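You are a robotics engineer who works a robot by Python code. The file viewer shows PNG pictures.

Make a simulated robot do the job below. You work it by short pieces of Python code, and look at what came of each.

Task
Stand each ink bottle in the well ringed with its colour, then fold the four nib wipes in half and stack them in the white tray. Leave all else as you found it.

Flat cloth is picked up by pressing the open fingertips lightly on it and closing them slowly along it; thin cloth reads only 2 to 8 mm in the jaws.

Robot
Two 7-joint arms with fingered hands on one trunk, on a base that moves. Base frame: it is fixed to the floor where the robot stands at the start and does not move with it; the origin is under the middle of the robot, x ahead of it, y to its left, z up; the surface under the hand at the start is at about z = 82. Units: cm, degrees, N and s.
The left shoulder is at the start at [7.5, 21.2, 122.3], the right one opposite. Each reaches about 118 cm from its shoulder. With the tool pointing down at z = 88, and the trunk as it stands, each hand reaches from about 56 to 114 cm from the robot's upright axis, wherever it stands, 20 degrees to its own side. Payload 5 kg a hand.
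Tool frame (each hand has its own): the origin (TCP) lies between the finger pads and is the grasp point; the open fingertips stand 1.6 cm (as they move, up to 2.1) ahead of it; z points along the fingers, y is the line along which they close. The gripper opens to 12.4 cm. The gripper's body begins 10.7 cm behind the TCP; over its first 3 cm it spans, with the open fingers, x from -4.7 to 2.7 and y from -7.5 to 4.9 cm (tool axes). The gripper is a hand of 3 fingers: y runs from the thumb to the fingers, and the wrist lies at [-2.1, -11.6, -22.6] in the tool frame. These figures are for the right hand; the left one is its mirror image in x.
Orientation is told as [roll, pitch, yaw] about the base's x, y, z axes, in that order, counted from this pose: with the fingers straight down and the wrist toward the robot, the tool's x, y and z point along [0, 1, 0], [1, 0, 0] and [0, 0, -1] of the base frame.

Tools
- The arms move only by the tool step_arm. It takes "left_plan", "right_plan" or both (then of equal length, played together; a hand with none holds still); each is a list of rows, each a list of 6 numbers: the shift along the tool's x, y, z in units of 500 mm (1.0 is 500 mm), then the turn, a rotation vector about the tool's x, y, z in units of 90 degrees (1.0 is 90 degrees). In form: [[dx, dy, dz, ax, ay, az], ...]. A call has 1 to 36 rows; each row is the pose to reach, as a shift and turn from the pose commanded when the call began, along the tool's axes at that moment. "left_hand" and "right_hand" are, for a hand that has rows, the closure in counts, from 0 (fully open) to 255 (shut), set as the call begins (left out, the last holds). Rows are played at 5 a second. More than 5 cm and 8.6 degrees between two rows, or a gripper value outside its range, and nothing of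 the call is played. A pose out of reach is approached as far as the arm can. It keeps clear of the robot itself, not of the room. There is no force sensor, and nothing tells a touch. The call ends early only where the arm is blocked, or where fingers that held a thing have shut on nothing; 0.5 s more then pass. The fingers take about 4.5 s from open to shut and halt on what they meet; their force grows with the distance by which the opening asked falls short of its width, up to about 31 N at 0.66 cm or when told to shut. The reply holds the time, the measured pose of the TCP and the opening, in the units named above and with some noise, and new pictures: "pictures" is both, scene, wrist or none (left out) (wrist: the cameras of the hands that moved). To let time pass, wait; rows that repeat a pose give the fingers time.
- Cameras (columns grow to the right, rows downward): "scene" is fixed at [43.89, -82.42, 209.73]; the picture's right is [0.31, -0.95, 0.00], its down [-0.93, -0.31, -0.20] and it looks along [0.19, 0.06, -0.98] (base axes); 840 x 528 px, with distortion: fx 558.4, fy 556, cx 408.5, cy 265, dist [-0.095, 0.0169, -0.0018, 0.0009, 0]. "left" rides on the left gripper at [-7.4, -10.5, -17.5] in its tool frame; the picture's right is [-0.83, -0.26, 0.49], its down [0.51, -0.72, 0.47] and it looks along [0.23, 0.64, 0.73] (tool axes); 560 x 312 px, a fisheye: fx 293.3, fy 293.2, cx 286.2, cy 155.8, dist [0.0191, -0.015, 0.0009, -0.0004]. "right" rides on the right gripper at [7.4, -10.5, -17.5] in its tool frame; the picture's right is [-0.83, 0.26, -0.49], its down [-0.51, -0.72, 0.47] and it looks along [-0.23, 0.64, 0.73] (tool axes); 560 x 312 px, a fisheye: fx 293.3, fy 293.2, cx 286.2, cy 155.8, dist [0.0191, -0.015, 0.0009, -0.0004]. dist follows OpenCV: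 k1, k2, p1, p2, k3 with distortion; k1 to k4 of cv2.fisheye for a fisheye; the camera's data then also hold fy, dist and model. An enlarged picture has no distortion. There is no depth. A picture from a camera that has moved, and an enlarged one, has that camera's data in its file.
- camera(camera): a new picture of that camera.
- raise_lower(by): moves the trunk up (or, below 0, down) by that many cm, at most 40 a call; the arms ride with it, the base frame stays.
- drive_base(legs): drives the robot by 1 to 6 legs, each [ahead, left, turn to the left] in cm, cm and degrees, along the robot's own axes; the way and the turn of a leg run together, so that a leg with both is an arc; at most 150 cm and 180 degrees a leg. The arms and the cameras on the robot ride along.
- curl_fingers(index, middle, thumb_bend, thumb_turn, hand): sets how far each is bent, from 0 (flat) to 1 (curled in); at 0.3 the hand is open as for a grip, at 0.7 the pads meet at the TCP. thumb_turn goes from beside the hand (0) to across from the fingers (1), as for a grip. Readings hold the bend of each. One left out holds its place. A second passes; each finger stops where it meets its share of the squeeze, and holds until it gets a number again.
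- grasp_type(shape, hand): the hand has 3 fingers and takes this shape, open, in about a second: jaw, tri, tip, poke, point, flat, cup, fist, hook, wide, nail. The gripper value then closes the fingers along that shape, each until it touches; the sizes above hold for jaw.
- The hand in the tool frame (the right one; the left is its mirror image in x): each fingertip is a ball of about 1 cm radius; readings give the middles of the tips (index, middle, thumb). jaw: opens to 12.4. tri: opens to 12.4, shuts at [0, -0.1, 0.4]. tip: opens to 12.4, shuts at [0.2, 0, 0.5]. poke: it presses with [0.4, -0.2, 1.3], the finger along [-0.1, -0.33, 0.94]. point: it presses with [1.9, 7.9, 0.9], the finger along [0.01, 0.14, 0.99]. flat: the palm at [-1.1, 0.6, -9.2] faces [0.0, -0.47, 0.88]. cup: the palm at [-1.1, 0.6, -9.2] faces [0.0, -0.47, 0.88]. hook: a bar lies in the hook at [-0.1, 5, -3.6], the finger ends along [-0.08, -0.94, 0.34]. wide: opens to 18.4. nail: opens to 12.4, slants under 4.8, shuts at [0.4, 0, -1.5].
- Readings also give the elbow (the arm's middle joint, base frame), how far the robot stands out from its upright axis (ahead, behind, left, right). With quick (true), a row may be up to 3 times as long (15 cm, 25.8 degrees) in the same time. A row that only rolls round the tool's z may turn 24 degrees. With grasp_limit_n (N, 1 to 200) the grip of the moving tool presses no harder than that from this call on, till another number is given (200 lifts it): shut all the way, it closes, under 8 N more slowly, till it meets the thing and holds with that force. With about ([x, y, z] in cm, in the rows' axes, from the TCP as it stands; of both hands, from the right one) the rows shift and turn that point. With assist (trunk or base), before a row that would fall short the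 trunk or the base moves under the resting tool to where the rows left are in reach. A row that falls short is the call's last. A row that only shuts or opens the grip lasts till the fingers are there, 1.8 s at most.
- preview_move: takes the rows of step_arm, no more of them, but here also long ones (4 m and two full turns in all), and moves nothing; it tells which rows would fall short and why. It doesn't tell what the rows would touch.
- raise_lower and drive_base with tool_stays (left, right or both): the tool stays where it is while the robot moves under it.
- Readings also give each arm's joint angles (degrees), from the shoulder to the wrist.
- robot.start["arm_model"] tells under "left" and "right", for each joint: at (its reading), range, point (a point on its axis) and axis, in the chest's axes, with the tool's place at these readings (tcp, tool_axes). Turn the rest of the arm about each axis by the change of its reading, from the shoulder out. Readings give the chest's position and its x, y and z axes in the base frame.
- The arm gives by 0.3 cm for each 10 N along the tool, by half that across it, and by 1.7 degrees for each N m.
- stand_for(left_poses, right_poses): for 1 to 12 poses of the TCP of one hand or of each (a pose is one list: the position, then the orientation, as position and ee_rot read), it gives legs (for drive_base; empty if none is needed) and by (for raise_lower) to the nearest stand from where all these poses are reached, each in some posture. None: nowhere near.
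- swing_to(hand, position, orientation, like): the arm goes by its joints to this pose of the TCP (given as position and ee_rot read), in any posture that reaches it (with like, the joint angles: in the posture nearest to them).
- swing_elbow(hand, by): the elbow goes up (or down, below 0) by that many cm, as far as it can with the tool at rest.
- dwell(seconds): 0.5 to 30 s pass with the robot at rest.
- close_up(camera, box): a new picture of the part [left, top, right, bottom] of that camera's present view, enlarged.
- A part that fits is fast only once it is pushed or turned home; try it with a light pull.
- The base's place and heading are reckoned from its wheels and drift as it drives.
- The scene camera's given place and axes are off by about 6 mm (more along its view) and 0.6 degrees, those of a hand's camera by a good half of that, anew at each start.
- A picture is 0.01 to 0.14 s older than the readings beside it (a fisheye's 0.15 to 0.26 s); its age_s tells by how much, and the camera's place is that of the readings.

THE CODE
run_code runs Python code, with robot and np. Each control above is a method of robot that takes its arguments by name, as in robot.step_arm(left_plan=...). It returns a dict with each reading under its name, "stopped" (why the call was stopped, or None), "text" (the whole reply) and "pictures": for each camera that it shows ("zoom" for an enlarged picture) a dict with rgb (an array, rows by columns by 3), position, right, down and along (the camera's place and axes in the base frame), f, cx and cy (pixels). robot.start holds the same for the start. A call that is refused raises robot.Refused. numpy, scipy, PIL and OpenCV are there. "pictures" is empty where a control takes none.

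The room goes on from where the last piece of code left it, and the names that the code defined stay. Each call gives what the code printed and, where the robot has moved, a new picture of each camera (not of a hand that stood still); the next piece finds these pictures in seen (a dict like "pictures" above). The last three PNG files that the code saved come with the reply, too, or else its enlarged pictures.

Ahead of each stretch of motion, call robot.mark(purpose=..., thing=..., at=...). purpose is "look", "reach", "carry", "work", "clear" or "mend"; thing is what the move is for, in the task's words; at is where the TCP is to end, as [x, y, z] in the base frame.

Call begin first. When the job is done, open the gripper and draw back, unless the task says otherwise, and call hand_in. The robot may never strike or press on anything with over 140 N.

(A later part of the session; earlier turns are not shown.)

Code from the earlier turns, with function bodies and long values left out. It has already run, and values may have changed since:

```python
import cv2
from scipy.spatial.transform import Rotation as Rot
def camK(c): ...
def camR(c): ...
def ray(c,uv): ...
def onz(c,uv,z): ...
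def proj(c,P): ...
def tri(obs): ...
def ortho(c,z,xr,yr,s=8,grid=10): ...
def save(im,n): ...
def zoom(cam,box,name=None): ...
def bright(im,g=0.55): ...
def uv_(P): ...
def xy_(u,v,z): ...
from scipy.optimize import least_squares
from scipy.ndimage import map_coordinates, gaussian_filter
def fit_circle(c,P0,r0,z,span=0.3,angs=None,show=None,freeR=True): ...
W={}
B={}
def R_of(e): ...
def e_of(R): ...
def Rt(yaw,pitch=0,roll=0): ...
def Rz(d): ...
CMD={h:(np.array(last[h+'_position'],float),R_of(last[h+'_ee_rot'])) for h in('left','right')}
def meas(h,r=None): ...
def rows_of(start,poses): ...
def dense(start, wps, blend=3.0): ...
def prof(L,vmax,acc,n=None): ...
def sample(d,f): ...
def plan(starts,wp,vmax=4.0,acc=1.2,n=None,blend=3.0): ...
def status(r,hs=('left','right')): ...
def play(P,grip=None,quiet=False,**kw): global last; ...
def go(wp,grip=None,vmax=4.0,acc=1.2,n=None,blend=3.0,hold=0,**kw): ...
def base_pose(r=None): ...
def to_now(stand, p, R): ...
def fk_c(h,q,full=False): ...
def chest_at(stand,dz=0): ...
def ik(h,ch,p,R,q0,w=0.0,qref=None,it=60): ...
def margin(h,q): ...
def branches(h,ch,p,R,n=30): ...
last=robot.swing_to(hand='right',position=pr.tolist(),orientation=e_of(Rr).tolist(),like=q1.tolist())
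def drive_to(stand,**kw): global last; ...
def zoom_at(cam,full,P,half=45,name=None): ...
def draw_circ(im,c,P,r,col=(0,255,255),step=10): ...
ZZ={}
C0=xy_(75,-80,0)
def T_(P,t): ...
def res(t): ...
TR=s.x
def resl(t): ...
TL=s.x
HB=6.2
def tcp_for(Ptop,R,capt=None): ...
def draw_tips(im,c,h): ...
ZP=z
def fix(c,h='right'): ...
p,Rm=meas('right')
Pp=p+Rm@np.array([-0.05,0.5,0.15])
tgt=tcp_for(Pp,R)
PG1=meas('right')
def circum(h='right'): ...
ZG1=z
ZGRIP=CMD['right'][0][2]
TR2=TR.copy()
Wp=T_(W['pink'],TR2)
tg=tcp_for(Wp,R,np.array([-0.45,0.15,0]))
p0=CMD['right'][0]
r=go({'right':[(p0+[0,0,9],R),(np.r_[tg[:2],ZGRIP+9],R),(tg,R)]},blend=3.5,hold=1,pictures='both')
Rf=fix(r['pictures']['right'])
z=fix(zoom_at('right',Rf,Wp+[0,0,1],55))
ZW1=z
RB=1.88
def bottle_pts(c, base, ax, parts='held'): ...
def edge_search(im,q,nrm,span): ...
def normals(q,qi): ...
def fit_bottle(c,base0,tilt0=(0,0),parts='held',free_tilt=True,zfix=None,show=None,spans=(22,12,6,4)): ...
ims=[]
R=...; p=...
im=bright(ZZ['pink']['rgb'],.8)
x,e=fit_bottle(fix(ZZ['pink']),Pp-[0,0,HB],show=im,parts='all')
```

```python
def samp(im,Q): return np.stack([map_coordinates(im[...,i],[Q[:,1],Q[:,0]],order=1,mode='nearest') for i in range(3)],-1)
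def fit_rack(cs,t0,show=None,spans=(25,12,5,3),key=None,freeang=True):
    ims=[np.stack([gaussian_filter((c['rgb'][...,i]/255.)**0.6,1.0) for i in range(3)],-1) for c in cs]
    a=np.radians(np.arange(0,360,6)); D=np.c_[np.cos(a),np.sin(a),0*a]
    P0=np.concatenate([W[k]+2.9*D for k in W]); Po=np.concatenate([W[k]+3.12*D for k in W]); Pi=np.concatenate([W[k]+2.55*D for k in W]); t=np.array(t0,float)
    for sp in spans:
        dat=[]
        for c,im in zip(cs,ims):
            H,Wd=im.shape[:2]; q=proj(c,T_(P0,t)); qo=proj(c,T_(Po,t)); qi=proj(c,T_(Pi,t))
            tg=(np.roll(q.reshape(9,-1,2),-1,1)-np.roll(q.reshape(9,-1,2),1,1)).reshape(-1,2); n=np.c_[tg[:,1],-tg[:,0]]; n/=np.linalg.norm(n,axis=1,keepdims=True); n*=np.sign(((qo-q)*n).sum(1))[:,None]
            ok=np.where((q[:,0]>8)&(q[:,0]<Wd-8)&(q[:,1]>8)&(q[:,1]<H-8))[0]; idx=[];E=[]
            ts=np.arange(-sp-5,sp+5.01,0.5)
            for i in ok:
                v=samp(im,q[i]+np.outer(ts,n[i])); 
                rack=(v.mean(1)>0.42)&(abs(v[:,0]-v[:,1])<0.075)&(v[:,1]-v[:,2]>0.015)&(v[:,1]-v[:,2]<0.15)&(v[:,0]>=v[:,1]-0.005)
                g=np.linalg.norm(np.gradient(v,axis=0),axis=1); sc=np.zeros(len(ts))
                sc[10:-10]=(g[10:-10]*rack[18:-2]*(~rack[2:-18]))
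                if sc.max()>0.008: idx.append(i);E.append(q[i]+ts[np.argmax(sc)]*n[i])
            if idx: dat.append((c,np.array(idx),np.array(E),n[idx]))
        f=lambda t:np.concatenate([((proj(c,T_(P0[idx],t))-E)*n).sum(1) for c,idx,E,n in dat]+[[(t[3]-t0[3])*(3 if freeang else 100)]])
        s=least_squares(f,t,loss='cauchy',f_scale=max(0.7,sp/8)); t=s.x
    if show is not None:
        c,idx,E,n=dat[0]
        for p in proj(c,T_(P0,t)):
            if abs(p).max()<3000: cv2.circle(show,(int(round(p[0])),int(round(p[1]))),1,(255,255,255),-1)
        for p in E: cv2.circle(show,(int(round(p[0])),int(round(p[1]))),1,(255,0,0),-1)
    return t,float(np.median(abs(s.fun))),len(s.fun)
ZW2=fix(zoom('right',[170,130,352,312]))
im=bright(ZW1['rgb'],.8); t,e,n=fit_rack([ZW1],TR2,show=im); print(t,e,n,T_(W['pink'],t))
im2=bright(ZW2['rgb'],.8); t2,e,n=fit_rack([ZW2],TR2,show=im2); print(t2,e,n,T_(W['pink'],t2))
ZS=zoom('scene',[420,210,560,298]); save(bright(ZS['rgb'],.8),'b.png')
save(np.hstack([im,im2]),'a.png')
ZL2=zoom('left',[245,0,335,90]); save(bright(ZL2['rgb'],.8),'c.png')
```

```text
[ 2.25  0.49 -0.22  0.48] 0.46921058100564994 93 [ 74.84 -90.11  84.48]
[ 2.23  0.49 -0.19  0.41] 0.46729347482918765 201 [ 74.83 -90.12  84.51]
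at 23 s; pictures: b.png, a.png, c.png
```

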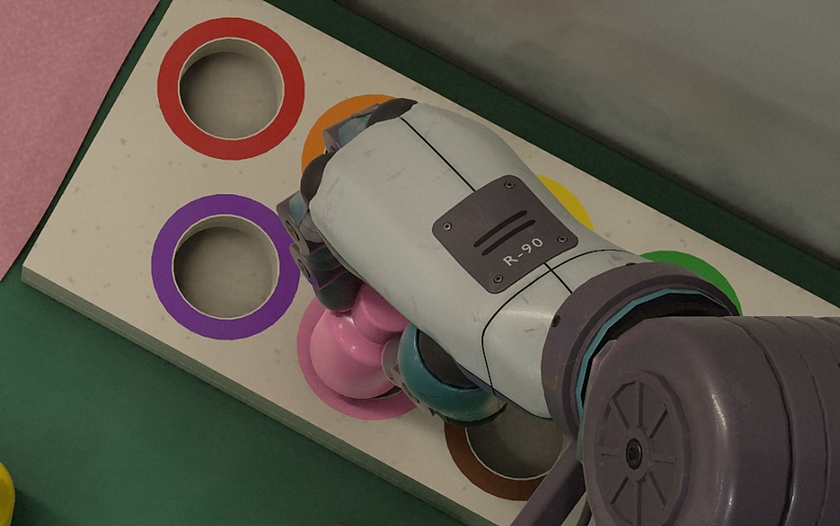

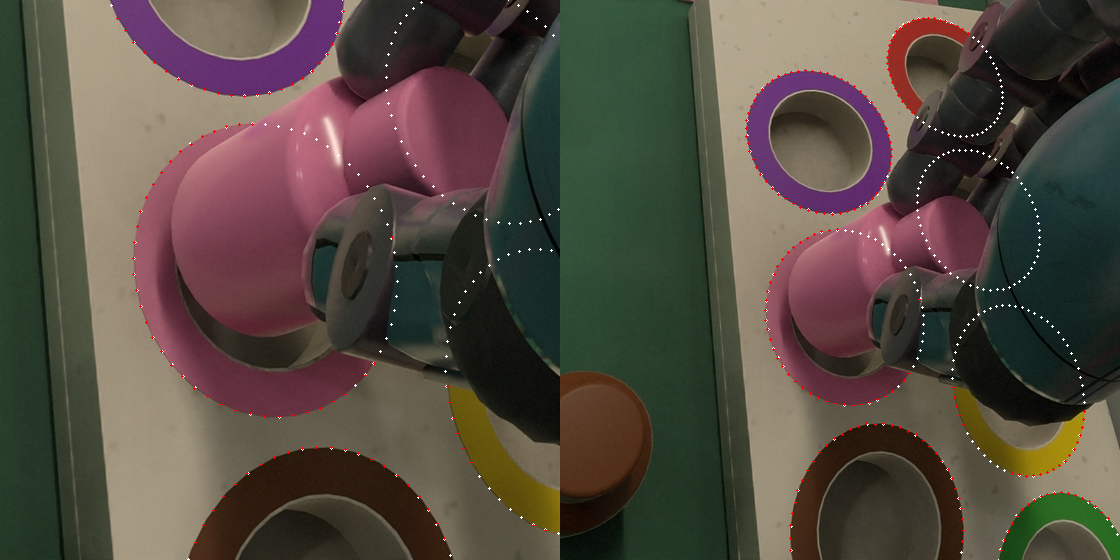

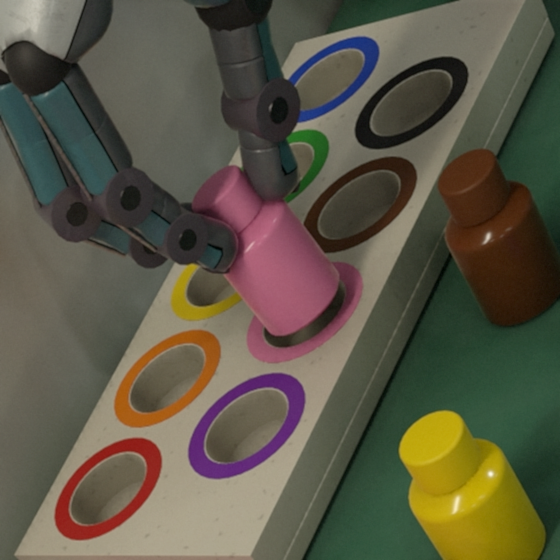

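```python
xb,e=fit_bottle(ZW1,meas('right')[0]+meas('right')[1]@np.array([0.3,0.1,5.7])); tW=t2
rel=xb[:3]-T_(W['pink'],tW); print('rel hand cam',rel,np.degrees(xb[3:]))
def overlay(c,base,tilt,im):
    P,_=bottle_pts(c,base,np.array([*tilt,1.]),'all')
    for p in proj(c,P): cv2.circle(im,(int(round(p[0])),int(round(p[1]))),1,(0,255,255),-1)
ims=[]
for c,t0 in ((ZS,[0,0,0,0]),(ZL2,TL[:4])):
    im=bright(c['rgb'],.8); t,e,n=fit_rack([c],np.array(t0,float),show=im,spans=(8,4,3)); print(t,e,n)
    overlay(c,T_(W['pink'],t)+rel,xb[3:],im); q=proj(c,T_(W['pink'],t)+[0,0,2]).astype(int)
    ims.append(cv2.resize(im[q[1]-130:q[1]+130,q[0]-130:q[0]+130],None,fx=2.2,fy=2.2,interpolation=cv2.INTER_CUBIC))
save(np.hstack(ims),'a.png')
```

```text
rel hand cam [-0.71  0.47  1.03] [ 7.92 -1.6 ]
[-0.02  0.    0.02 -0.03] 0.011235103144206782 244
[ 1.51 -0.73  0.7   0.48] 0.4863797314857231 436
at 23 s; pictures: a.png
```

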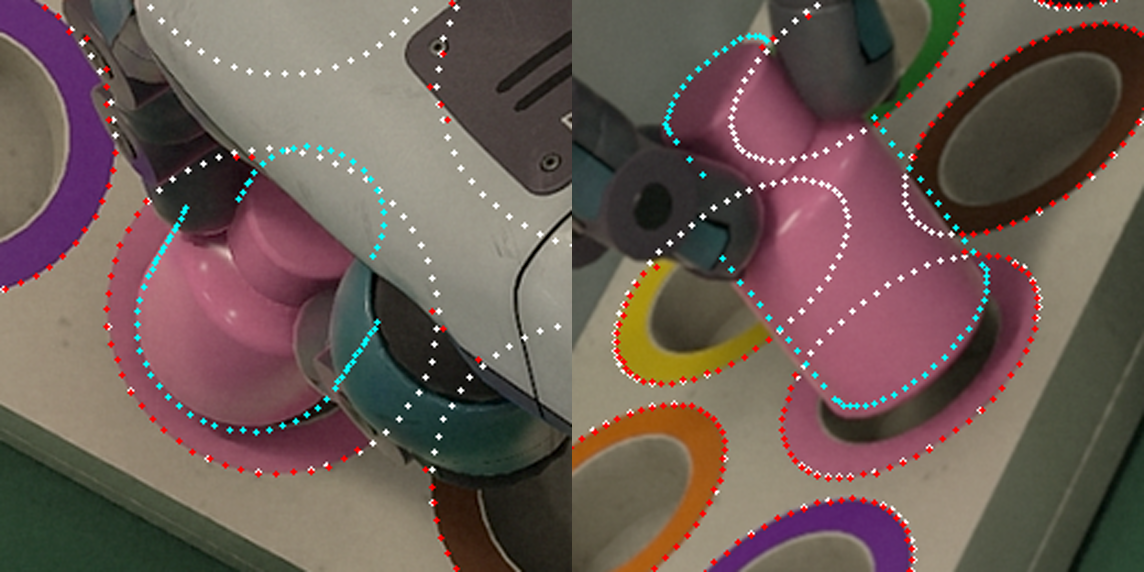

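```python
tS=np.zeros(4); tL2,_,_=fit_rack([ZL2],np.array(TL[:4]),spans=(8,4,3))
for RB in (1.88,1.90,1.92):
    xb,e=fit_bottle(ZW1,meas('right')[0]+meas('right')[1]@np.array([0.3,0.1,5.7])); rel=xb[:3]-T_(W['pink'],tW); print(RB,rel,np.degrees(xb[3:]),round(e,3))
    for c,t in ((ZS,tS),(ZL2,tL2)):
        im=np.stack([gaussian_filter((c['rgb'][...,i]/255.)**0.6,1.0) for i in range(3)],-1)
        P,Pi=bottle_pts(c,T_(W['pink'],t)+rel,np.array([*xb[3:],1.]),'all'); q=proj(c,P); n=normals(q,None); E=edge_search(im,q,n,5); n*=np.sign(((q-proj(c,Pi))*n).sum(1))[:,None]
        d=((E-q)*n).sum(1); print('   ',d[:25:2].round(1),'side',np.median(d[25:37]),np.median(d[37:49]))
```

```text
1.88 [-0.71  0.47  1.03] [ 7.92 -1.6 ] 0.078
    [ 1.5  0.5  0.  -1.  -1.5 -2.  -2.  -2.  -2.  -2.  -1.5 -1.5  3. ] side 1.0000000000000255 -1.0000000000000218
    [ 4.   4.5  4.5  4.5  4.   3.5  3.5  3.5  3.   1.5  0.  -1.5 -2.5] side 4.000000000000007 -2.4999999999999956
1.9 [-0.6   0.49  0.79] [ 9.06 -1.27] 0.43
    [ 0.  -1.  -1.  -1.5 -1.  -1.  -1.  -0.5 -0.5 -0.5  0.   0.   4. ] side -0.5000000000000053 -0.499999999999993
    [ 0.5 -0.5 -1.  -0.5 -1.  -0.5  0.   0.5  0.5  0.5 -1.  -0.5  0. ] side 0.0 0.49999999999999245
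1.92 [-0.48  0.52  0.5 ] [10.41 -0.88] 0.493
    [-2.  -2.  -2.  -1.5 -1.  -0.5  0.   1.   1.5  1.5  1.5  2.   4. ] side -2.000000000000001 -2.750000000000006
    [ 3.5  3.   3.5  4.5 -5.  -5.  -4.5 -3.5 -2.5 -2.  -1.5 -1.   1.5] side -4.499999999999984 4.5
at 23 s; pictures: none, as the robot has not moved
```

```python
RB=1.9
xb,e=fit_bottle(ZW1,meas('right')[0]+meas('right')[1]@np.array([0.3,0.1,5.7])); xb[3:]*=0.95
def upright(xb,Wp,dz,cur=None):
    # commanded pose that stands the held bottle upright with its foot dz over the well's mouth
    p,R=cur or CMD['right']; ax=np.array([xb[3],xb[4],1.]); ax/=np.linalg.norm(ax)
    k=np.cross(ax,[0,0,1.]); s=np.linalg.norm(k); M=Rot.from_rotvec(k/max(s,1e-9)*np.arcsin(s)).as_matrix()
    return np.array(Wp)+[0,0,dz]+M@(p-xb[:3]),M@R
Wp=T_(W['pink'],tW); tg=upright(xb,Wp,0.45)
robot.mark(purpose='carry',thing='pink ink bottle',at=tg[0].tolist())
r=go({'right':[tg]},n=4,hold=1,pictures='wrist')
def look_held(k,t0,x0=None):
    p,R=meas('right'); Rf=fix(last['pictures']['right']) if 'right' in last['pictures'] else fix(robot.camera(camera='right')['pictures']['right'])
    z1=fix(zoom('right',[222,172,332,282])); z2=fix(zoom('right',[170,130,352,312]))
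    im1=bright(z1['rgb'],.8); im2=bright(z2['rgb'],.8)
    t,e2,n=fit_rack([z2,z1],np.array(t0,float),show=im2)
    best=None
    for b0,tl in ([(x0[:3],x0[3:])] if x0 is not None else [])+[(p+R@np.array([a,b,5.8]),np.array((R@np.array([-a-0.3,-b+0.3,-6.2]))[:2]/6.2)) for a,b in((0.3,0.1),(-0.3,0.2),(0,-0.4),(0,0.7),(-0.9,0.2))]:
        try: x,e=fit_bottle(z1,b0,tilt0=np.array(tl),spans=(16,9,5,3))
        except Exception as ex: continue
        sc=edge_score(z1,x)
        if best is None or sc>best[0]: best=(sc,x,e)
    x,e=fit_bottle(z1,best[1][:3],tilt0=best[1][3:],spans=(3,),show=im1)
    Wp=T_(W[k],t); draw_circ(im1,z1,Wp,2.03,(255,255,255),6)
    print('rack',t,round(e2,2),n,'bottle rel',x[:3]-Wp,'tilt',np.degrees(x[3:]),'err',round(e,2),'score',round(best[0],3),'in tool',R.T@(x[:3]-p))
    save(np.hstack([im1,im2]),'a.png'); return x,t,Wp
def edge_score(c,x,parts='held'):
    im=np.stack([gaussian_filter((c['rgb'][...,i]/255.)**0.6,1.0) for i in range(3)],-1)
    P,_=bottle_pts(c,x[:3],np.array([x[3],x[4],1.]),parts); q=proj(c,P); n=normals(q,None)
    if not np.isfinite(q).all(): return -1
    return float(np.sqrt(np.linalg.norm(samp(im,q+1.5*n)-samp(im,q-1.5*n),axis=1)).mean())
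xb2,tW,Wp=look_held('pink',tW,np.r_[Wp+[0,0,.45],0,0])
```

```text
right uv [ 90.15 -74.17  90.94] rot [-7.1, -4.9, 49.1] w 1.64 q [89.0, 29.9, -50.5, 75.3, 73.0, -64.2, -31.2] elb [  44.92 -106.32  103.5 ] tips [[0.91, 1.77, 0.47], [-1.65, 1.67, 0.37], [0.06, -1.85, 0.35]]
t 24.1 stopped None base [-13.98, -62.53, -11.1] chest [-8.01, -63.51, 123.44]
rack [2.31 0.49 0.18 0.37] 0.87 290 bottle rel [-0.15  0.01  0.29] tilt [-0.12 -0.41] err 0.13 score 0.442 in tool [0.26 0.09 5.81]
at 24 s; pictures: scene, right, a.png
```

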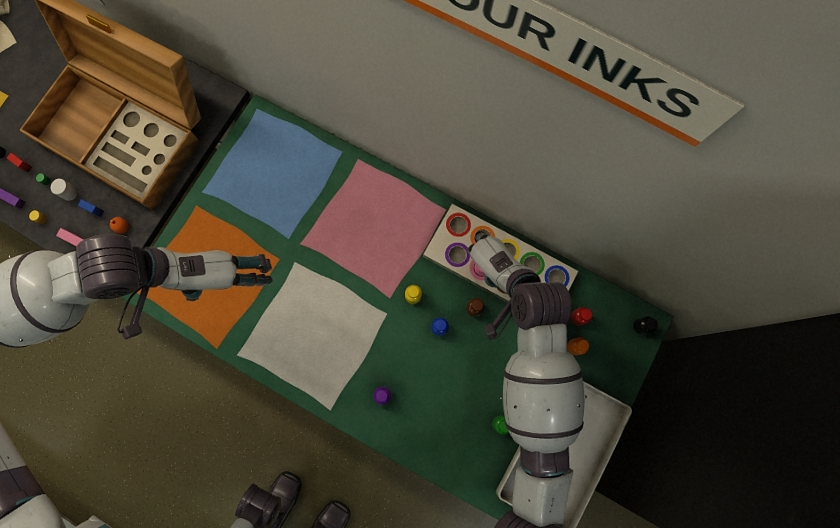

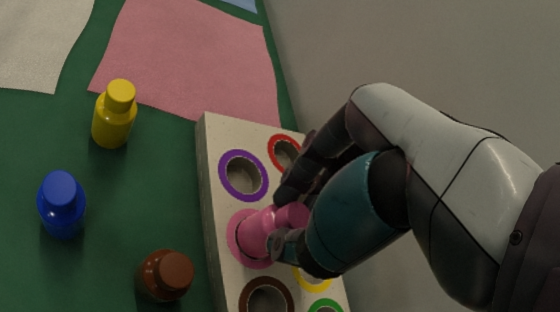

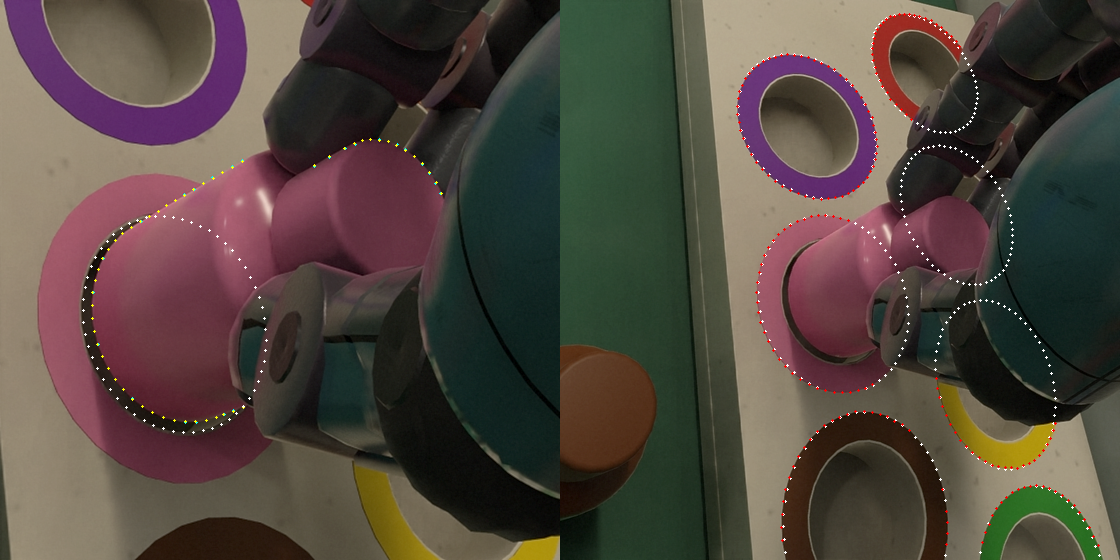

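```python
def zooms(h,boxes):
    zs=[zoom(h,b) for b in boxes]
    m={k:np.mean([z[k] for z in zs],0) for k in('position','right','down','along')}
    return [fix({**z,**m},h) for z in zs]
def look_held(k,t0,x0=None):
    p,R=meas('right')
    z1,z2=zooms('right',[[222,172,332,282],[170,130,352,312]])
    im1=bright(z1['rgb'],.8); im2=bright(z2['rgb'],.8)
    t,e2,n=fit_rack([z2,z1],np.array(t0,float),show=im2)
    best=None
    for b0,tl in ([(x0[:3],x0[3:])] if x0 is not None else [])+[(p+R@np.array([a,b,5.8]),np.array((R@np.array([-a-0.3,-b+0.3,-6.2]))[:2]/6.2)) for a,b in((0.3,0.1),(-0.3,0.2),(0,-0.4),(0,0.7),(-0.9,0.2))]:
        try: x,e=fit_bottle(z1,b0,tilt0=np.array(tl),spans=(16,9,5,3))
        except Exception as ex: continue
        sc=edge_score(z1,x)
        if best is None or sc>best[0]: best=(sc,x,e)
    x,e=fit_bottle(z1,best[1][:3],tilt0=best[1][3:],spans=(3,),show=im1)
    Wp=T_(W[k],t); draw_circ(im1,z1,Wp,2.03,(255,255,255),6)
    print('rack',t,round(e2,2),n,'bottle rel',x[:3]-Wp,'tilt',np.degrees(x[3:]),'err',round(e,2),'score',round(best[0],3),'in tool',R.T@(x[:3]-p))
    save(np.hstack([im1,im2]),'a.png'); return x,t,Wp
for i in range(2): xb2,tW,Wp=look_held('pink',tW,np.r_[Wp+[0,0,.45],0,0])
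```

```text
rack [2.32 0.48 0.18 0.4 ] 0.52 296 bottle rel [-0.14  0.01  0.28] tilt [-0.07 -0.41] err 0.13 score 0.442 in tool [0.26 0.1  5.82]
rack [2.32 0.49 0.18 0.38] 0.54 299 bottle rel [-0.15  0.01  0.3 ] tilt [-0.18 -0.43] err 0.08 score 0.445 in tool [0.26 0.09 5.8 ]
at 24 s; pictures: a.png
```

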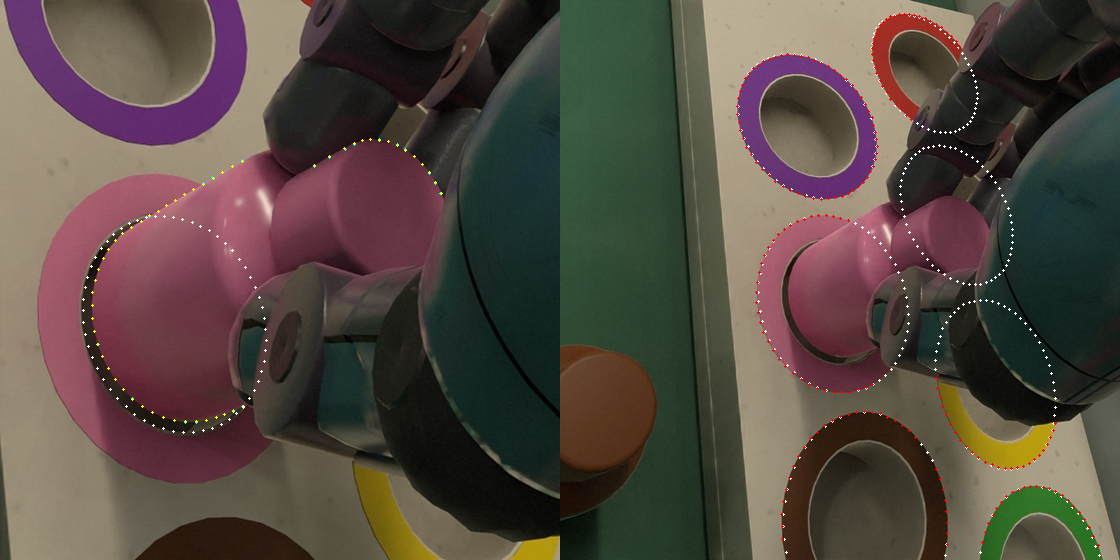

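```python
zz,=zooms('right',[[205,135,285,215]]); im=bright(zz['rgb'],.7); Pq=T_(W['purple'],tW)
for d,col in ((0,(255,255,255)),(1.5,(255,0,0)),(2.0,(0,255,0)),(2.5,(0,0,255))): draw_circ(im,zz,Pq-[0,0,d],2.03,col,8)
save(im,'a.png')
```

```text
at 24 s; pictures: a.png
```

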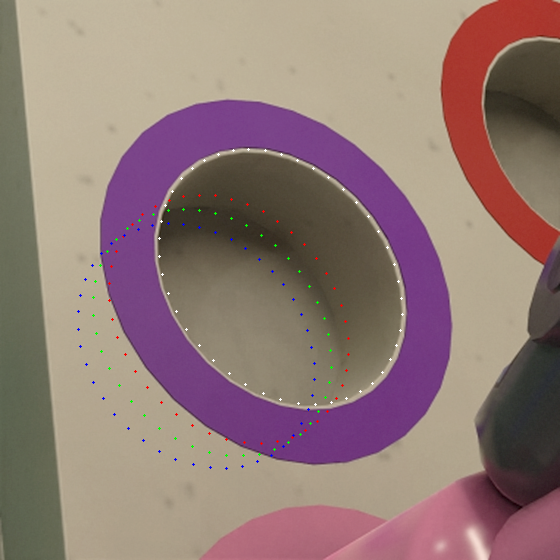

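```python
a=upright(xb2,Wp,0.15); b=upright(xb2,Wp,-1.7)
robot.mark(purpose='carry',thing='pink ink bottle',at=b[0].tolist())
r=go({'right':[a,b]},n=6,blend=0.1,hold=1,pictures='wrist')
z1,z2=zooms('right',[[222,172,332,282],[170,130,352,312]]); t,e2,n=fit_rack([z2,z1],tW+[0,0,0,0]); print(t,e2)
im=bright(z1['rgb'],.8); overlay(z1,T_(W['pink'],t)-[0,0,1.7],(0,0),im)
ZL2=zoom('left',[245,0,335,90]); save(np.hstack([im,bright(ZL2['rgb'],.8)]),'a.png')
```

```text
right uv [ 90.31 -74.13  88.95] rot [-7.2, -4.2, 49.1] w 1.59 q [88.1, 29.3, -50.9, 74.1, 72.3, -63.4, -32.1] elb [  44.81 -105.91  102.81] tips [[0.84, 1.85, 0.51], [-1.51, 1.72, 0.5], [0.02, -1.98, 0.38]]
t 25.6 stopped None base [-13.98, -62.53, -11.1] chest [-8.03, -63.5, 123.44]
[2.2  0.54 0.01 0.46] 0.49386809041817953
at 26 s; pictures: scene, right, a.png
```

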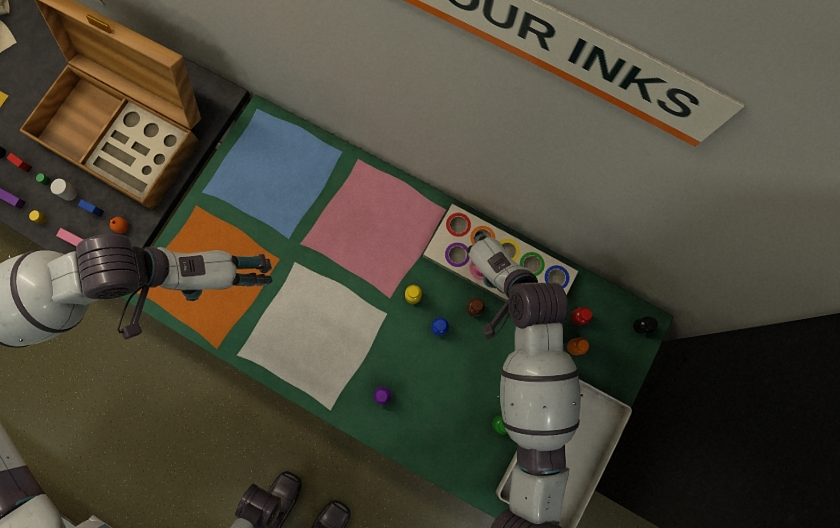

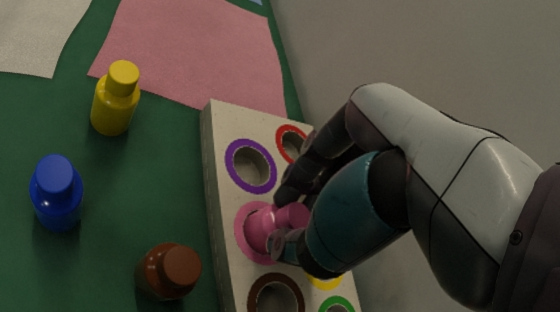

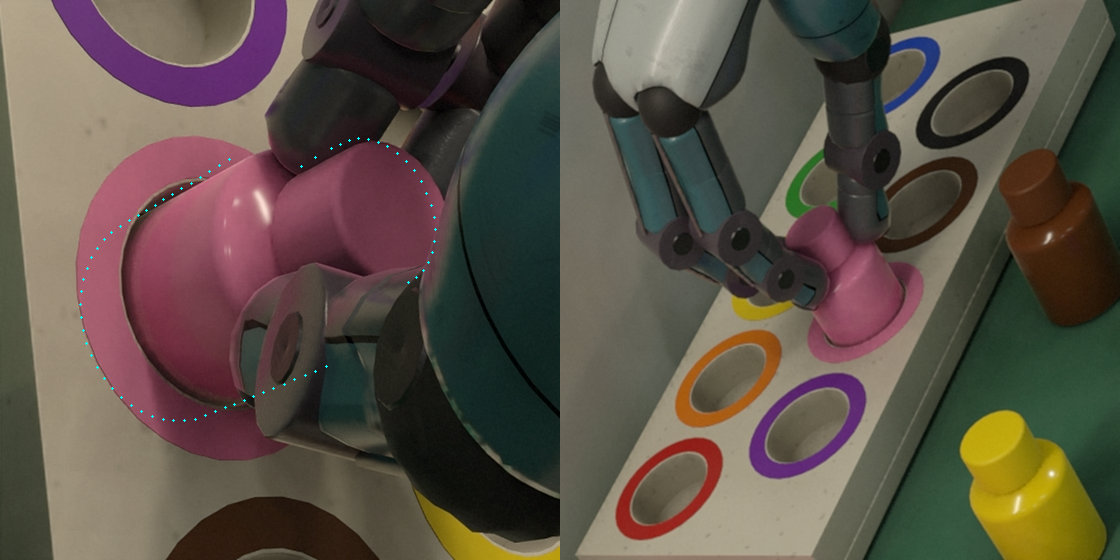

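```python
TB=np.array([2.2,0.5,0.05,0.3]); CAPT=np.array([-0.35,0.2,-0.25]); GOPEN=160
def release_and_reach(k,yaw,zc=93.5,via=None):
    p0,R0=CMD['right']; R=Rt(yaw); Pt=T_(B[k],TB); tg=tcp_for(Pt,R)
    robot.mark(purpose='clear',thing='ink bottle in its well',at=[p0[0],p0[1],zc])
    play({'right':[(p0,R0)]*4},grip={'right':GOPEN},quiet=True)
    robot.mark(purpose='reach',thing=k+' ink bottle',at=tg.tolist())
    wp=[(np.r_[p0[:2],zc+1],R0,2.0)]+(via or [])+[(np.r_[tg[:2],zc+0.5],R,2.5),(tg,R)]
    go({'right':wp},hold=1)
    return look_stand(k,Pt)
def look_stand(k,Pt):
    p,R=meas('right'); z1,=zooms('right',[[222,172,332,282]]); im=bright(z1['rgb'],.7); best=None
    for d in ([0,0,0],[.3,0,0],[-.3,0,0],[0,.3,0],[0,-.3,0]):
        x,e=fit_bottle(z1,Pt-[0,0,HB]+d,free_tilt=False,spans=(16,9,5,3)); sc=edge_score(z1,x)
        if best is None or sc>best[0]: best=(sc,x)
    x,e=fit_bottle(z1,best[1][:3],free_tilt=False,spans=(3,),show=im); top=x[:3]+[0,0,HB]
    draw_tips(im,z1,'right'); save(im,'a.png'); print(k,'top',top,'vs predicted',top-Pt,'in tool',R.T@(top-p),'err',round(e,2),'score',round(best[0],3)); return top
top=release_and_reach('purple',60)
```

```text
right uv [ 54.43 -68.33  87.67] rot [-0.3, 0.0, 48.8] w 4.63 q [72.3, 47.1, -54.3, 129.2, 59.7, -70.4, 8.9] elb [  32.03 -118.03   98.81] tips [[0.78, 3.3, 0.48], [-1.61, 3.31, 0.53], [-0.02, -3.35, 0.34]]
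t 31.3 stopped None base [-13.98, -62.53, -11.1] chest [-7.99, -63.53, 123.28]
purple top [ 40.35 -77.73  87.75] vs predicted [-0.1   0.06 -0.2 ] in tool [-0.26  0.06 -0.08] err 0.52 score 0.358
at 31 s; pictures: scene, right, a.png
```

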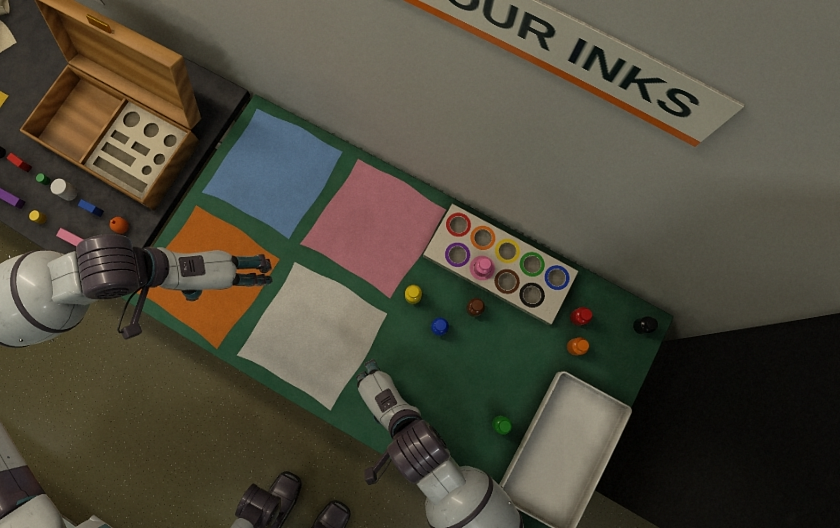

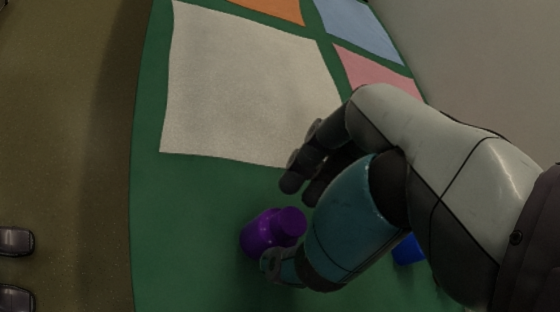

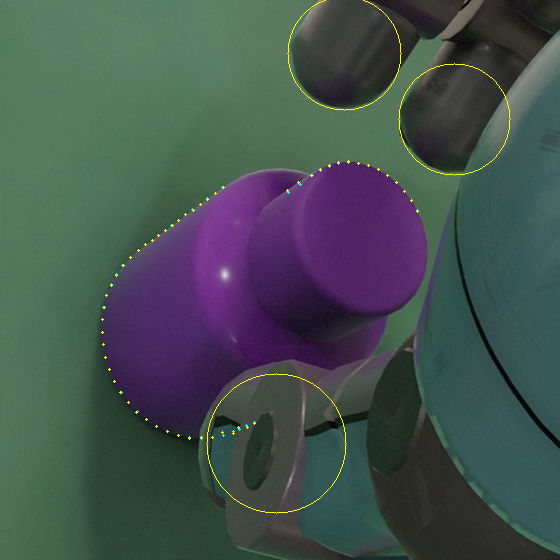

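```python
def grip_and_carry(k,top,yaw_place,via=None,lift=9.0,hover=0.9):
    global tW
    R=CMD['right'][1]; tg=tcp_for(top,R)
    robot.mark(purpose='reach',thing=k+' ink bottle',at=tg.tolist())
    go({'right':[(tg,R)]},grip={'right':255},n=1,hold=8,grasp_limit_n=10,quiet=True); print('gripped',last['right_grip_width'],last['right_fingertips'],circum())
    assert 1.0<last['right_grip_width']<2.8
    R2=Rt(yaw_place); Wp=T_(W[k],tW); t2=tcp_for(Wp+[0,0,HB+hover],R2)
    robot.mark(purpose='carry',thing=k+' ink bottle',at=t2.tolist())
    zc=tg[2]+lift
    go({'right':[(np.r_[tg[:2],zc],R,2.5)]+(via or [])+[(np.r_[t2[:2],zc],R2,2.5),(t2,R2)]},hold=2)
    x,tW,Wp=look_held(k,tW); return x,Wp
tW=np.array([2.25,0.5,0.0,0.42])
xb,Wp=grip_and_carry('purple',top,60)
```

```text
gripped 1.79 [[0.81, 1.45, 0.46], [-1.61, 1.85, 0.48], [-0.05, -2.31, 0.41]] [-0.7  -0.18  2.23]
right uv [ 90.55 -67.26  91.56] rot [0.0, 0.1, 48.8] w 1.66 q [94.0, 21.5, -53.1, 66.3, 74.0, -70.5, -27.4] elb [ 48.81 -99.71 105.51] tips [[0.95, 1.46, 0.51], [-1.61, 1.85, 0.48], [0.02, -2.25, 0.42]]
t 37.3 stopped None base [-13.97, -62.53, -11.1] chest [-7.96, -63.52, 123.31]
rack [2.17 0.48 0.05 0.38] 0.48 121 bottle rel [ 0.02 -0.01  0.81] tilt [5.09 1.6 ] err 0.32 score 0.402 in tool [-0.35 -0.05  6.  ]
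at 37 s; pictures: scene, right, a.png
```

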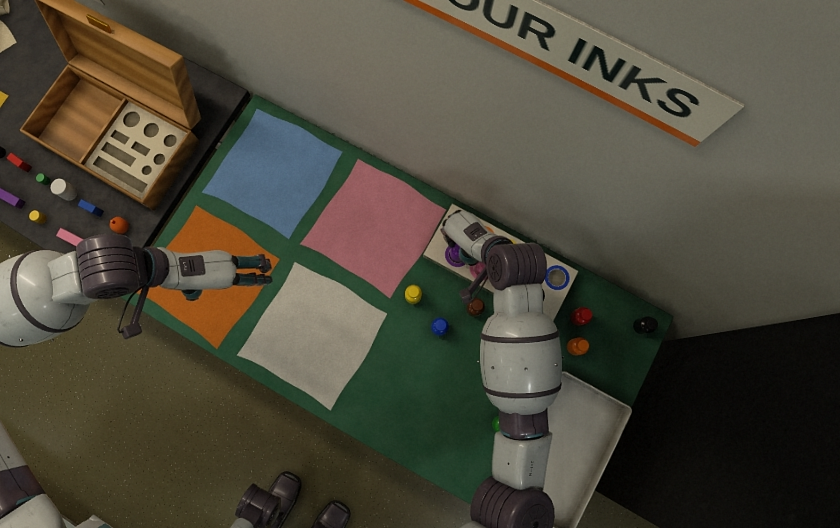

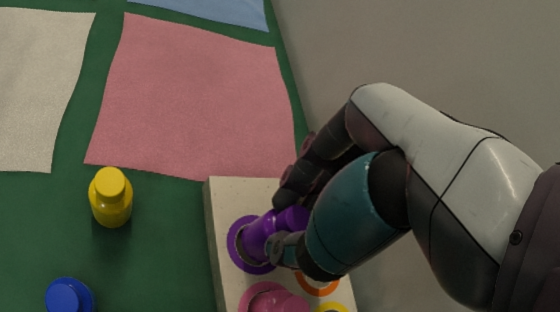

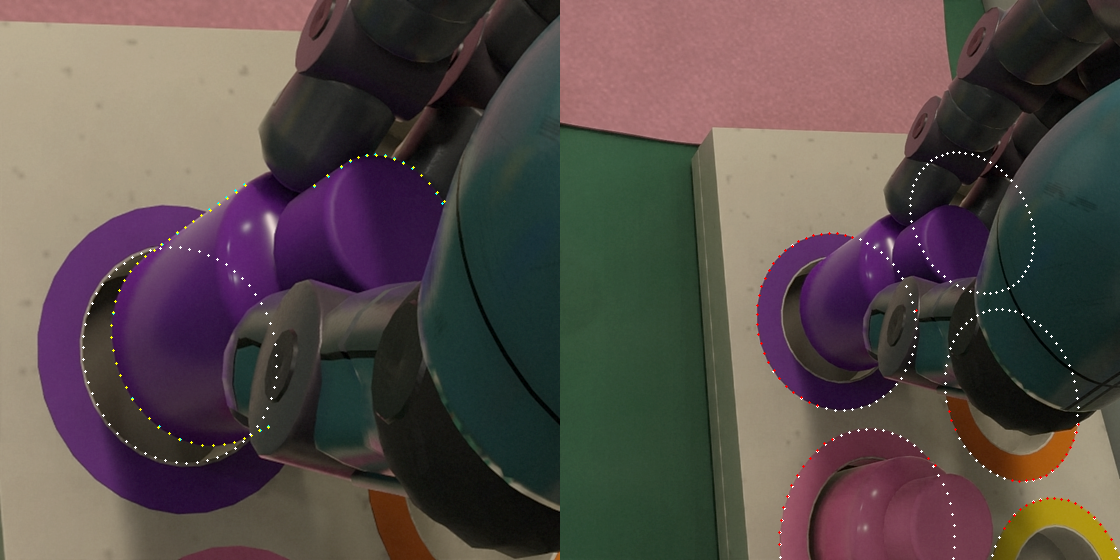

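```python
def seat(k,xb,Wp):
    global tW
    b=upright(xb,Wp,-1.7); robot.mark(purpose='carry',thing=k+' ink bottle',at=b[0].tolist())
    tilt=np.degrees(np.hypot(*xb[3:])); off=np.linalg.norm((xb[:3]-Wp)[:2])
    if tilt>2.5 or off>0.3:
        go({'right':[upright(xb,Wp,0.35)]},n=3,hold=1,quiet=True)
        xb,tW,Wp=look_held(k,tW,np.r_[Wp+[0,0,.35],0,0])
        if np.degrees(np.hypot(*xb[3:]))>3 or np.linalg.norm((xb[:3]-Wp)[:2])>0.35: print('NOT SEATED: check'); return xb,Wp
    h=max(0.1,min(0.3,xb[2]-Wp[2]-0.1))
    go({'right':[upright(xb,Wp,h),upright(xb,Wp,-1.7)]},n=6,blend=0.1,hold=1)
    z1,z2=zooms('right',[[222,172,332,282],[170,130,352,312]]); t,e2,n=fit_rack([z2,z1],tW); print(t,e2)
    im=bright(z1['rgb'],.8); overlay(z1,T_(W[k],t)-[0,0,1.7],(0,0),im)
    save(np.hstack([im,bright(zoom('left',[245,0,335,90])['rgb'],.8)]),'b.png'); return xb,Wp
xb,Wp=seat('purple',xb,Wp)
```

```text
rack [2.21 0.53 0.1  0.52] 0.44 103 bottle rel [-0.02 -0.08  0.28] tilt [-0.14 -0.02] err 0.09 score 0.387 in tool [-0.38 -0.05  6.02]
right uv [ 90.05 -67.52  89.01] rot [-2.8, -4.6, 49.0] w 1.8 q [89.5, 24.0, -51.7, 71.3, 72.4, -64.4, -28.4] elb [  46.76 -101.77  102.6 ] tips [[0.83, 1.46, 0.37], [-1.48, 1.8, 0.51], [0.11, -2.19, 0.43]]
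t 39.8 stopped None base [-13.98, -62.53, -11.1] chest [-7.96, -63.52, 123.31]
[ 2.19  0.51 -0.02  0.42] 0.29701313492681114
at 40 s; pictures: scene, right, a.png, b.png
```

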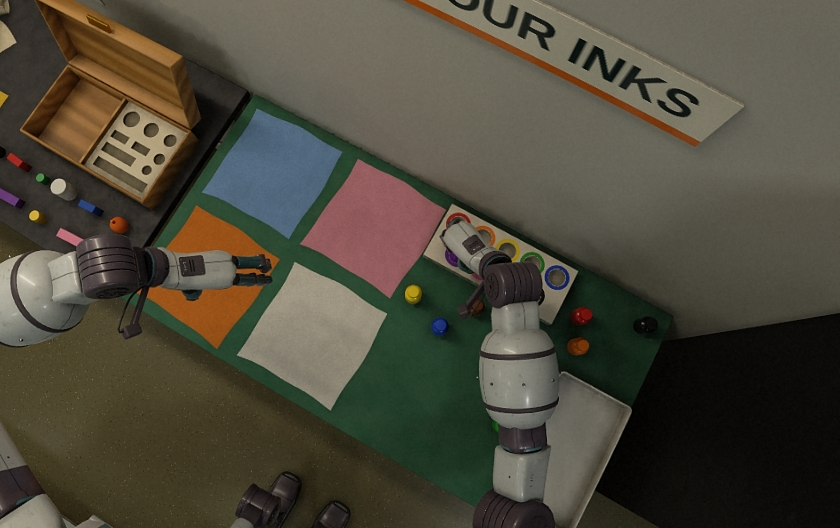

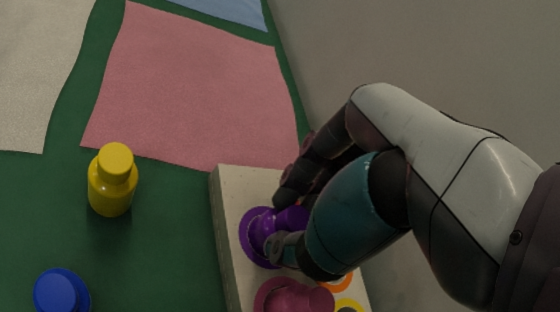

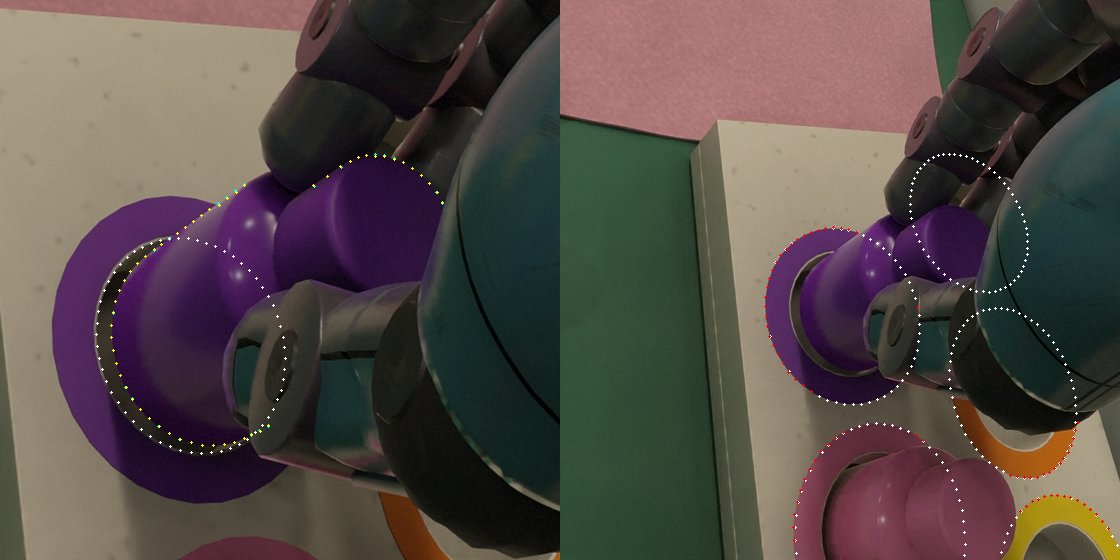

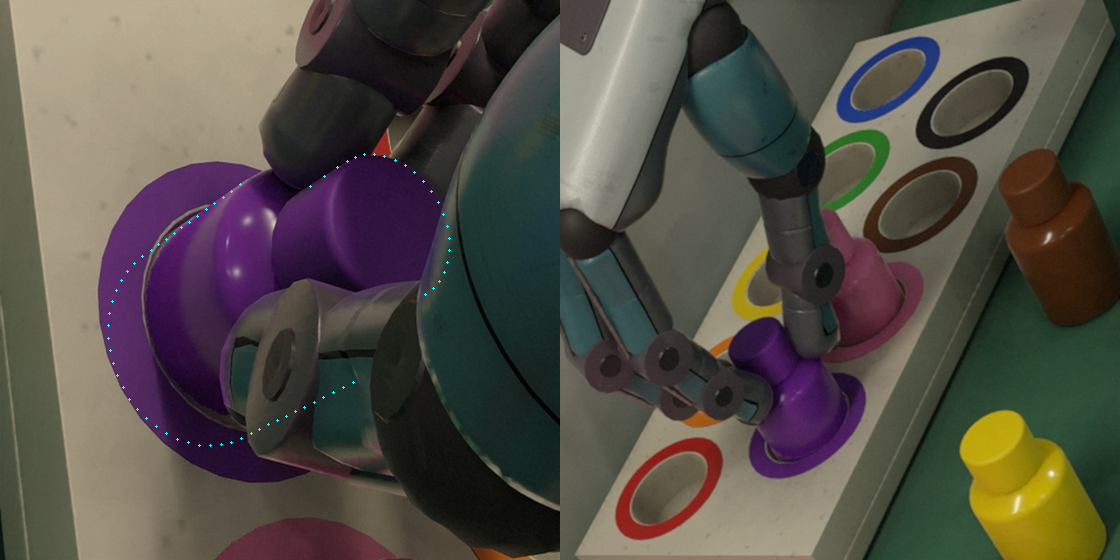

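```python
zl=zoom('left',[215,0,335,120]); tL2,e,n=fit_rack([zl],tL2,spans=(8,4,3)); print(tL2,e,n)
zr,=zooms('right',[[240,70,420,250]])
def left_to_right(P): return T_((np.array(P)-C0-tL2[:3])@Rz(tL2[3])+C0,tW)
zl2=dict(zl); zl2['position']=left_to_right(zl['position'])
for k in('right','down','along'): zl2[k]=Rz(tW[3]-tL2[3])@zl[k]
save(np.hstack([bright(zl['rgb'],.7),bright(zr['rgb'],.7)]),'a.png')
```

```text
[ 1.57 -0.87  0.62  0.4 ] 0.4880754137879918 380
at 40 s; pictures: a.png
```

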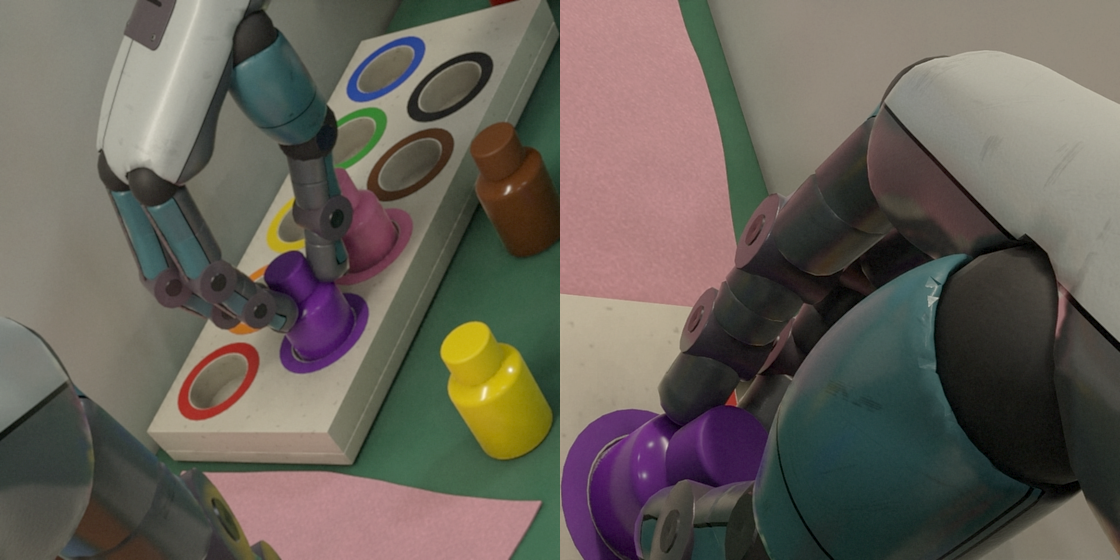

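```python
p,R=meas('right')
for nm,a,b in (('PIP',(218,284),(195,232)),('DIP',(260,311),(135,321)),('thumbIP',(336,218),(110,528))):
    X,e=tri([(zl2,a),(zr,b)]); print(nm,R.T@(X-p),e)
def onplane(c,uv,p,n): d=ray(c,uv)[0]; o=np.array(c['position']); return o+d*((p-o)@n)/(d@n)
for nm,a,x in (('MCP idx',(152,187),0.9),('MCP mid',(112,176),-1.6),('PIP mid',(173,288),-0.6)):
    print(nm,R.T@(onplane(zl2,a,p+x*R[:,0],R[:,0])-p))
```

```text
PIP [ 2.01  4.11 -3.6 ] [0.08, 0.08]
DIP [ 1.75  2.94 -0.7 ] [0.09, 0.09]
thumbIP [ 1.1  -3.06 -1.69] [0.07, 0.07]
MCP idx [ 0.9   4.17 -9.06]
MCP mid [-1.6   5.1  -9.48]
PIP mid [-0.6   5.78 -3.54]
at 40 s; pictures: none, as the robot has not moved
```

```python
GOPEN=166; TB=np.array([2.15,0.53,-0.05,0.3])
HELD_BASE=np.array([-0.1,0.0,5.95]); HELD_AX=np.array([-0.095,0.0,-1.0])
def grip_and_carry(k,top,yaw_place,via=None,lift=9.0,hover=0.8):
    global tW
    R=CMD['right'][1]; tg=tcp_for(top,R)
    robot.mark(purpose='reach',thing=k+' ink bottle',at=tg.tolist())
    go({'right':[(tg,R)]},grip={'right':255},n=1,hold=7,grasp_limit_n=10,quiet=True); print('gripped',last['right_grip_width'],last['right_fingertips'],circum())
    assert 1.0<last['right_grip_width']<2.8
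    R2=Rt(yaw_place); Wp=T_(W[k],tW); ax=R2@HELD_AX
    t2,R2=upright(np.r_[R2@HELD_BASE,ax[:2]/ax[2]],Wp,hover,cur=(np.zeros(3),R2))
    robot.mark(purpose='carry',thing=k+' ink bottle',at=t2.tolist())
    zc=tg[2]+lift
    go({'right':[(np.r_[tg[:2],zc],R,2.5)]+(via or [])+[(np.r_[t2[:2],zc],R2,2.5),(t2,R2)]},hold=2)
    x,tW,Wp=look_held(k,tW); return x,Wp
top=release_and_reach('brown',60)
```

```text
right uv [ 81.78 -76.81  87.56] rot [0.1, -0.1, 49.0] w 4.07 q [84.4, 36.3, -50.8, 85.1, 76.3, -69.3, -25.1] elb [  41.05 -110.94  101.7 ] tips [[0.93, 3.11, 0.5], [-1.51, 3.14, 0.47], [0.04, -3.26, 0.29]]
t 44.4 stopped None base [-13.98, -62.54, -11.1] chest [-7.99, -63.55, 123.29]
brown top [ 65.46 -91.36  87.96] vs predicted [-0.22  0.02  0.11] in tool [-0.2   0.01 -0.4 ] err 0.54 score 0.286
at 44 s; pictures: scene, right, a.png
```

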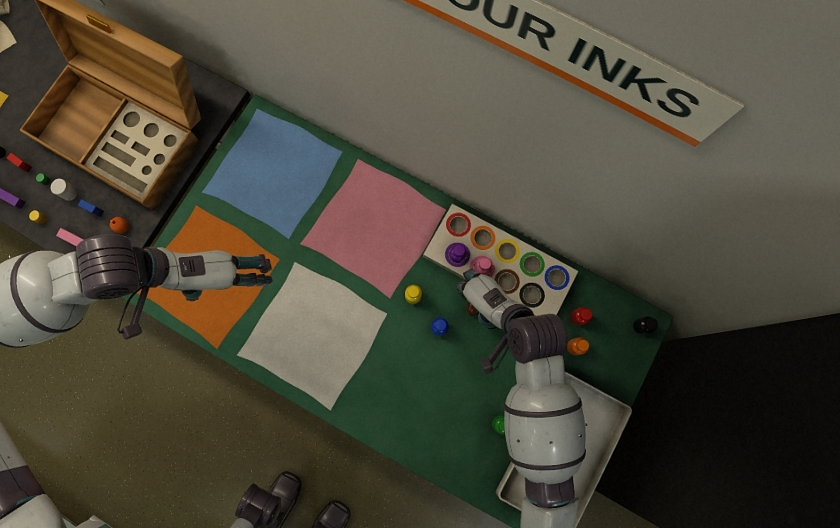

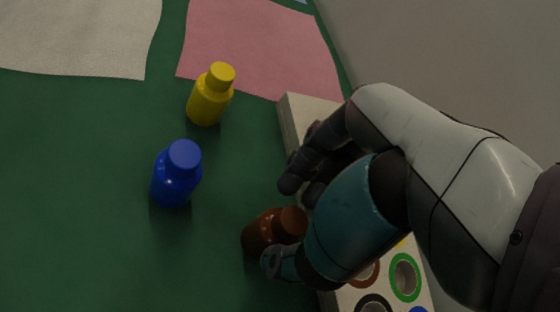

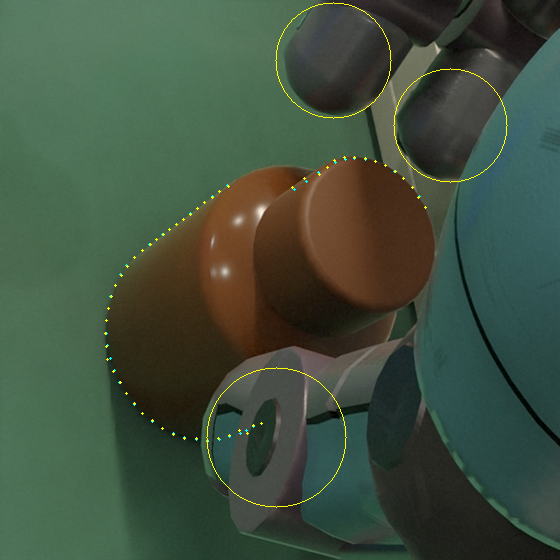

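```python
c=robot.camera(camera='right'); print({k:v for k,v in c.items() if k in('time_s','right_position','right_grip_width')}, 'cmd',CMD['right'][0],'top',top)
pos=c.get('right_position',last['right_position'])
assert np.linalg.norm(np.array(pos)-CMD['right'][0])<0.5 and np.linalg.norm(np.array(pos)-top)<1.0
xb,Wp=grip_and_carry('brown',top,60,lift=6.0)
```

```text
{} cmd [ 65.29 -91.3   87.6 ] top [ 65.46 -91.36  87.96]
gripped 1.61 [[0.94, 1.38, 0.54], [-1.59, 1.95, 0.54], [0.0, -2.1, 0.28]] [-0.71 -0.04  2.18]
right uv [ 90.43 -79.79  91.48] rot [-5.4, 0.1, 48.6] w 1.57 q [91.5, 31.6, -50.8, 71.5, 75.4, -69.8, -34.1] elb [  45.07 -107.59  105.4 ] tips [[0.94, 1.38, 0.54], [-1.64, 1.79, 0.43], [0.02, -2.04, 0.28]]
t 48.7 stopped None base [-13.98, -62.53, -11.1] chest [-7.97, -63.53, 123.35]
rack [ 2.23  0.47 -0.09  0.43] 0.46 285 bottle rel [ 0.31 -0.23  1.54] tilt [-4.11  5.83] err 0.82 score 0.272 in tool [-0.59 -0.14  5.4 ]
at 49 s; pictures: scene, right, a.png
```

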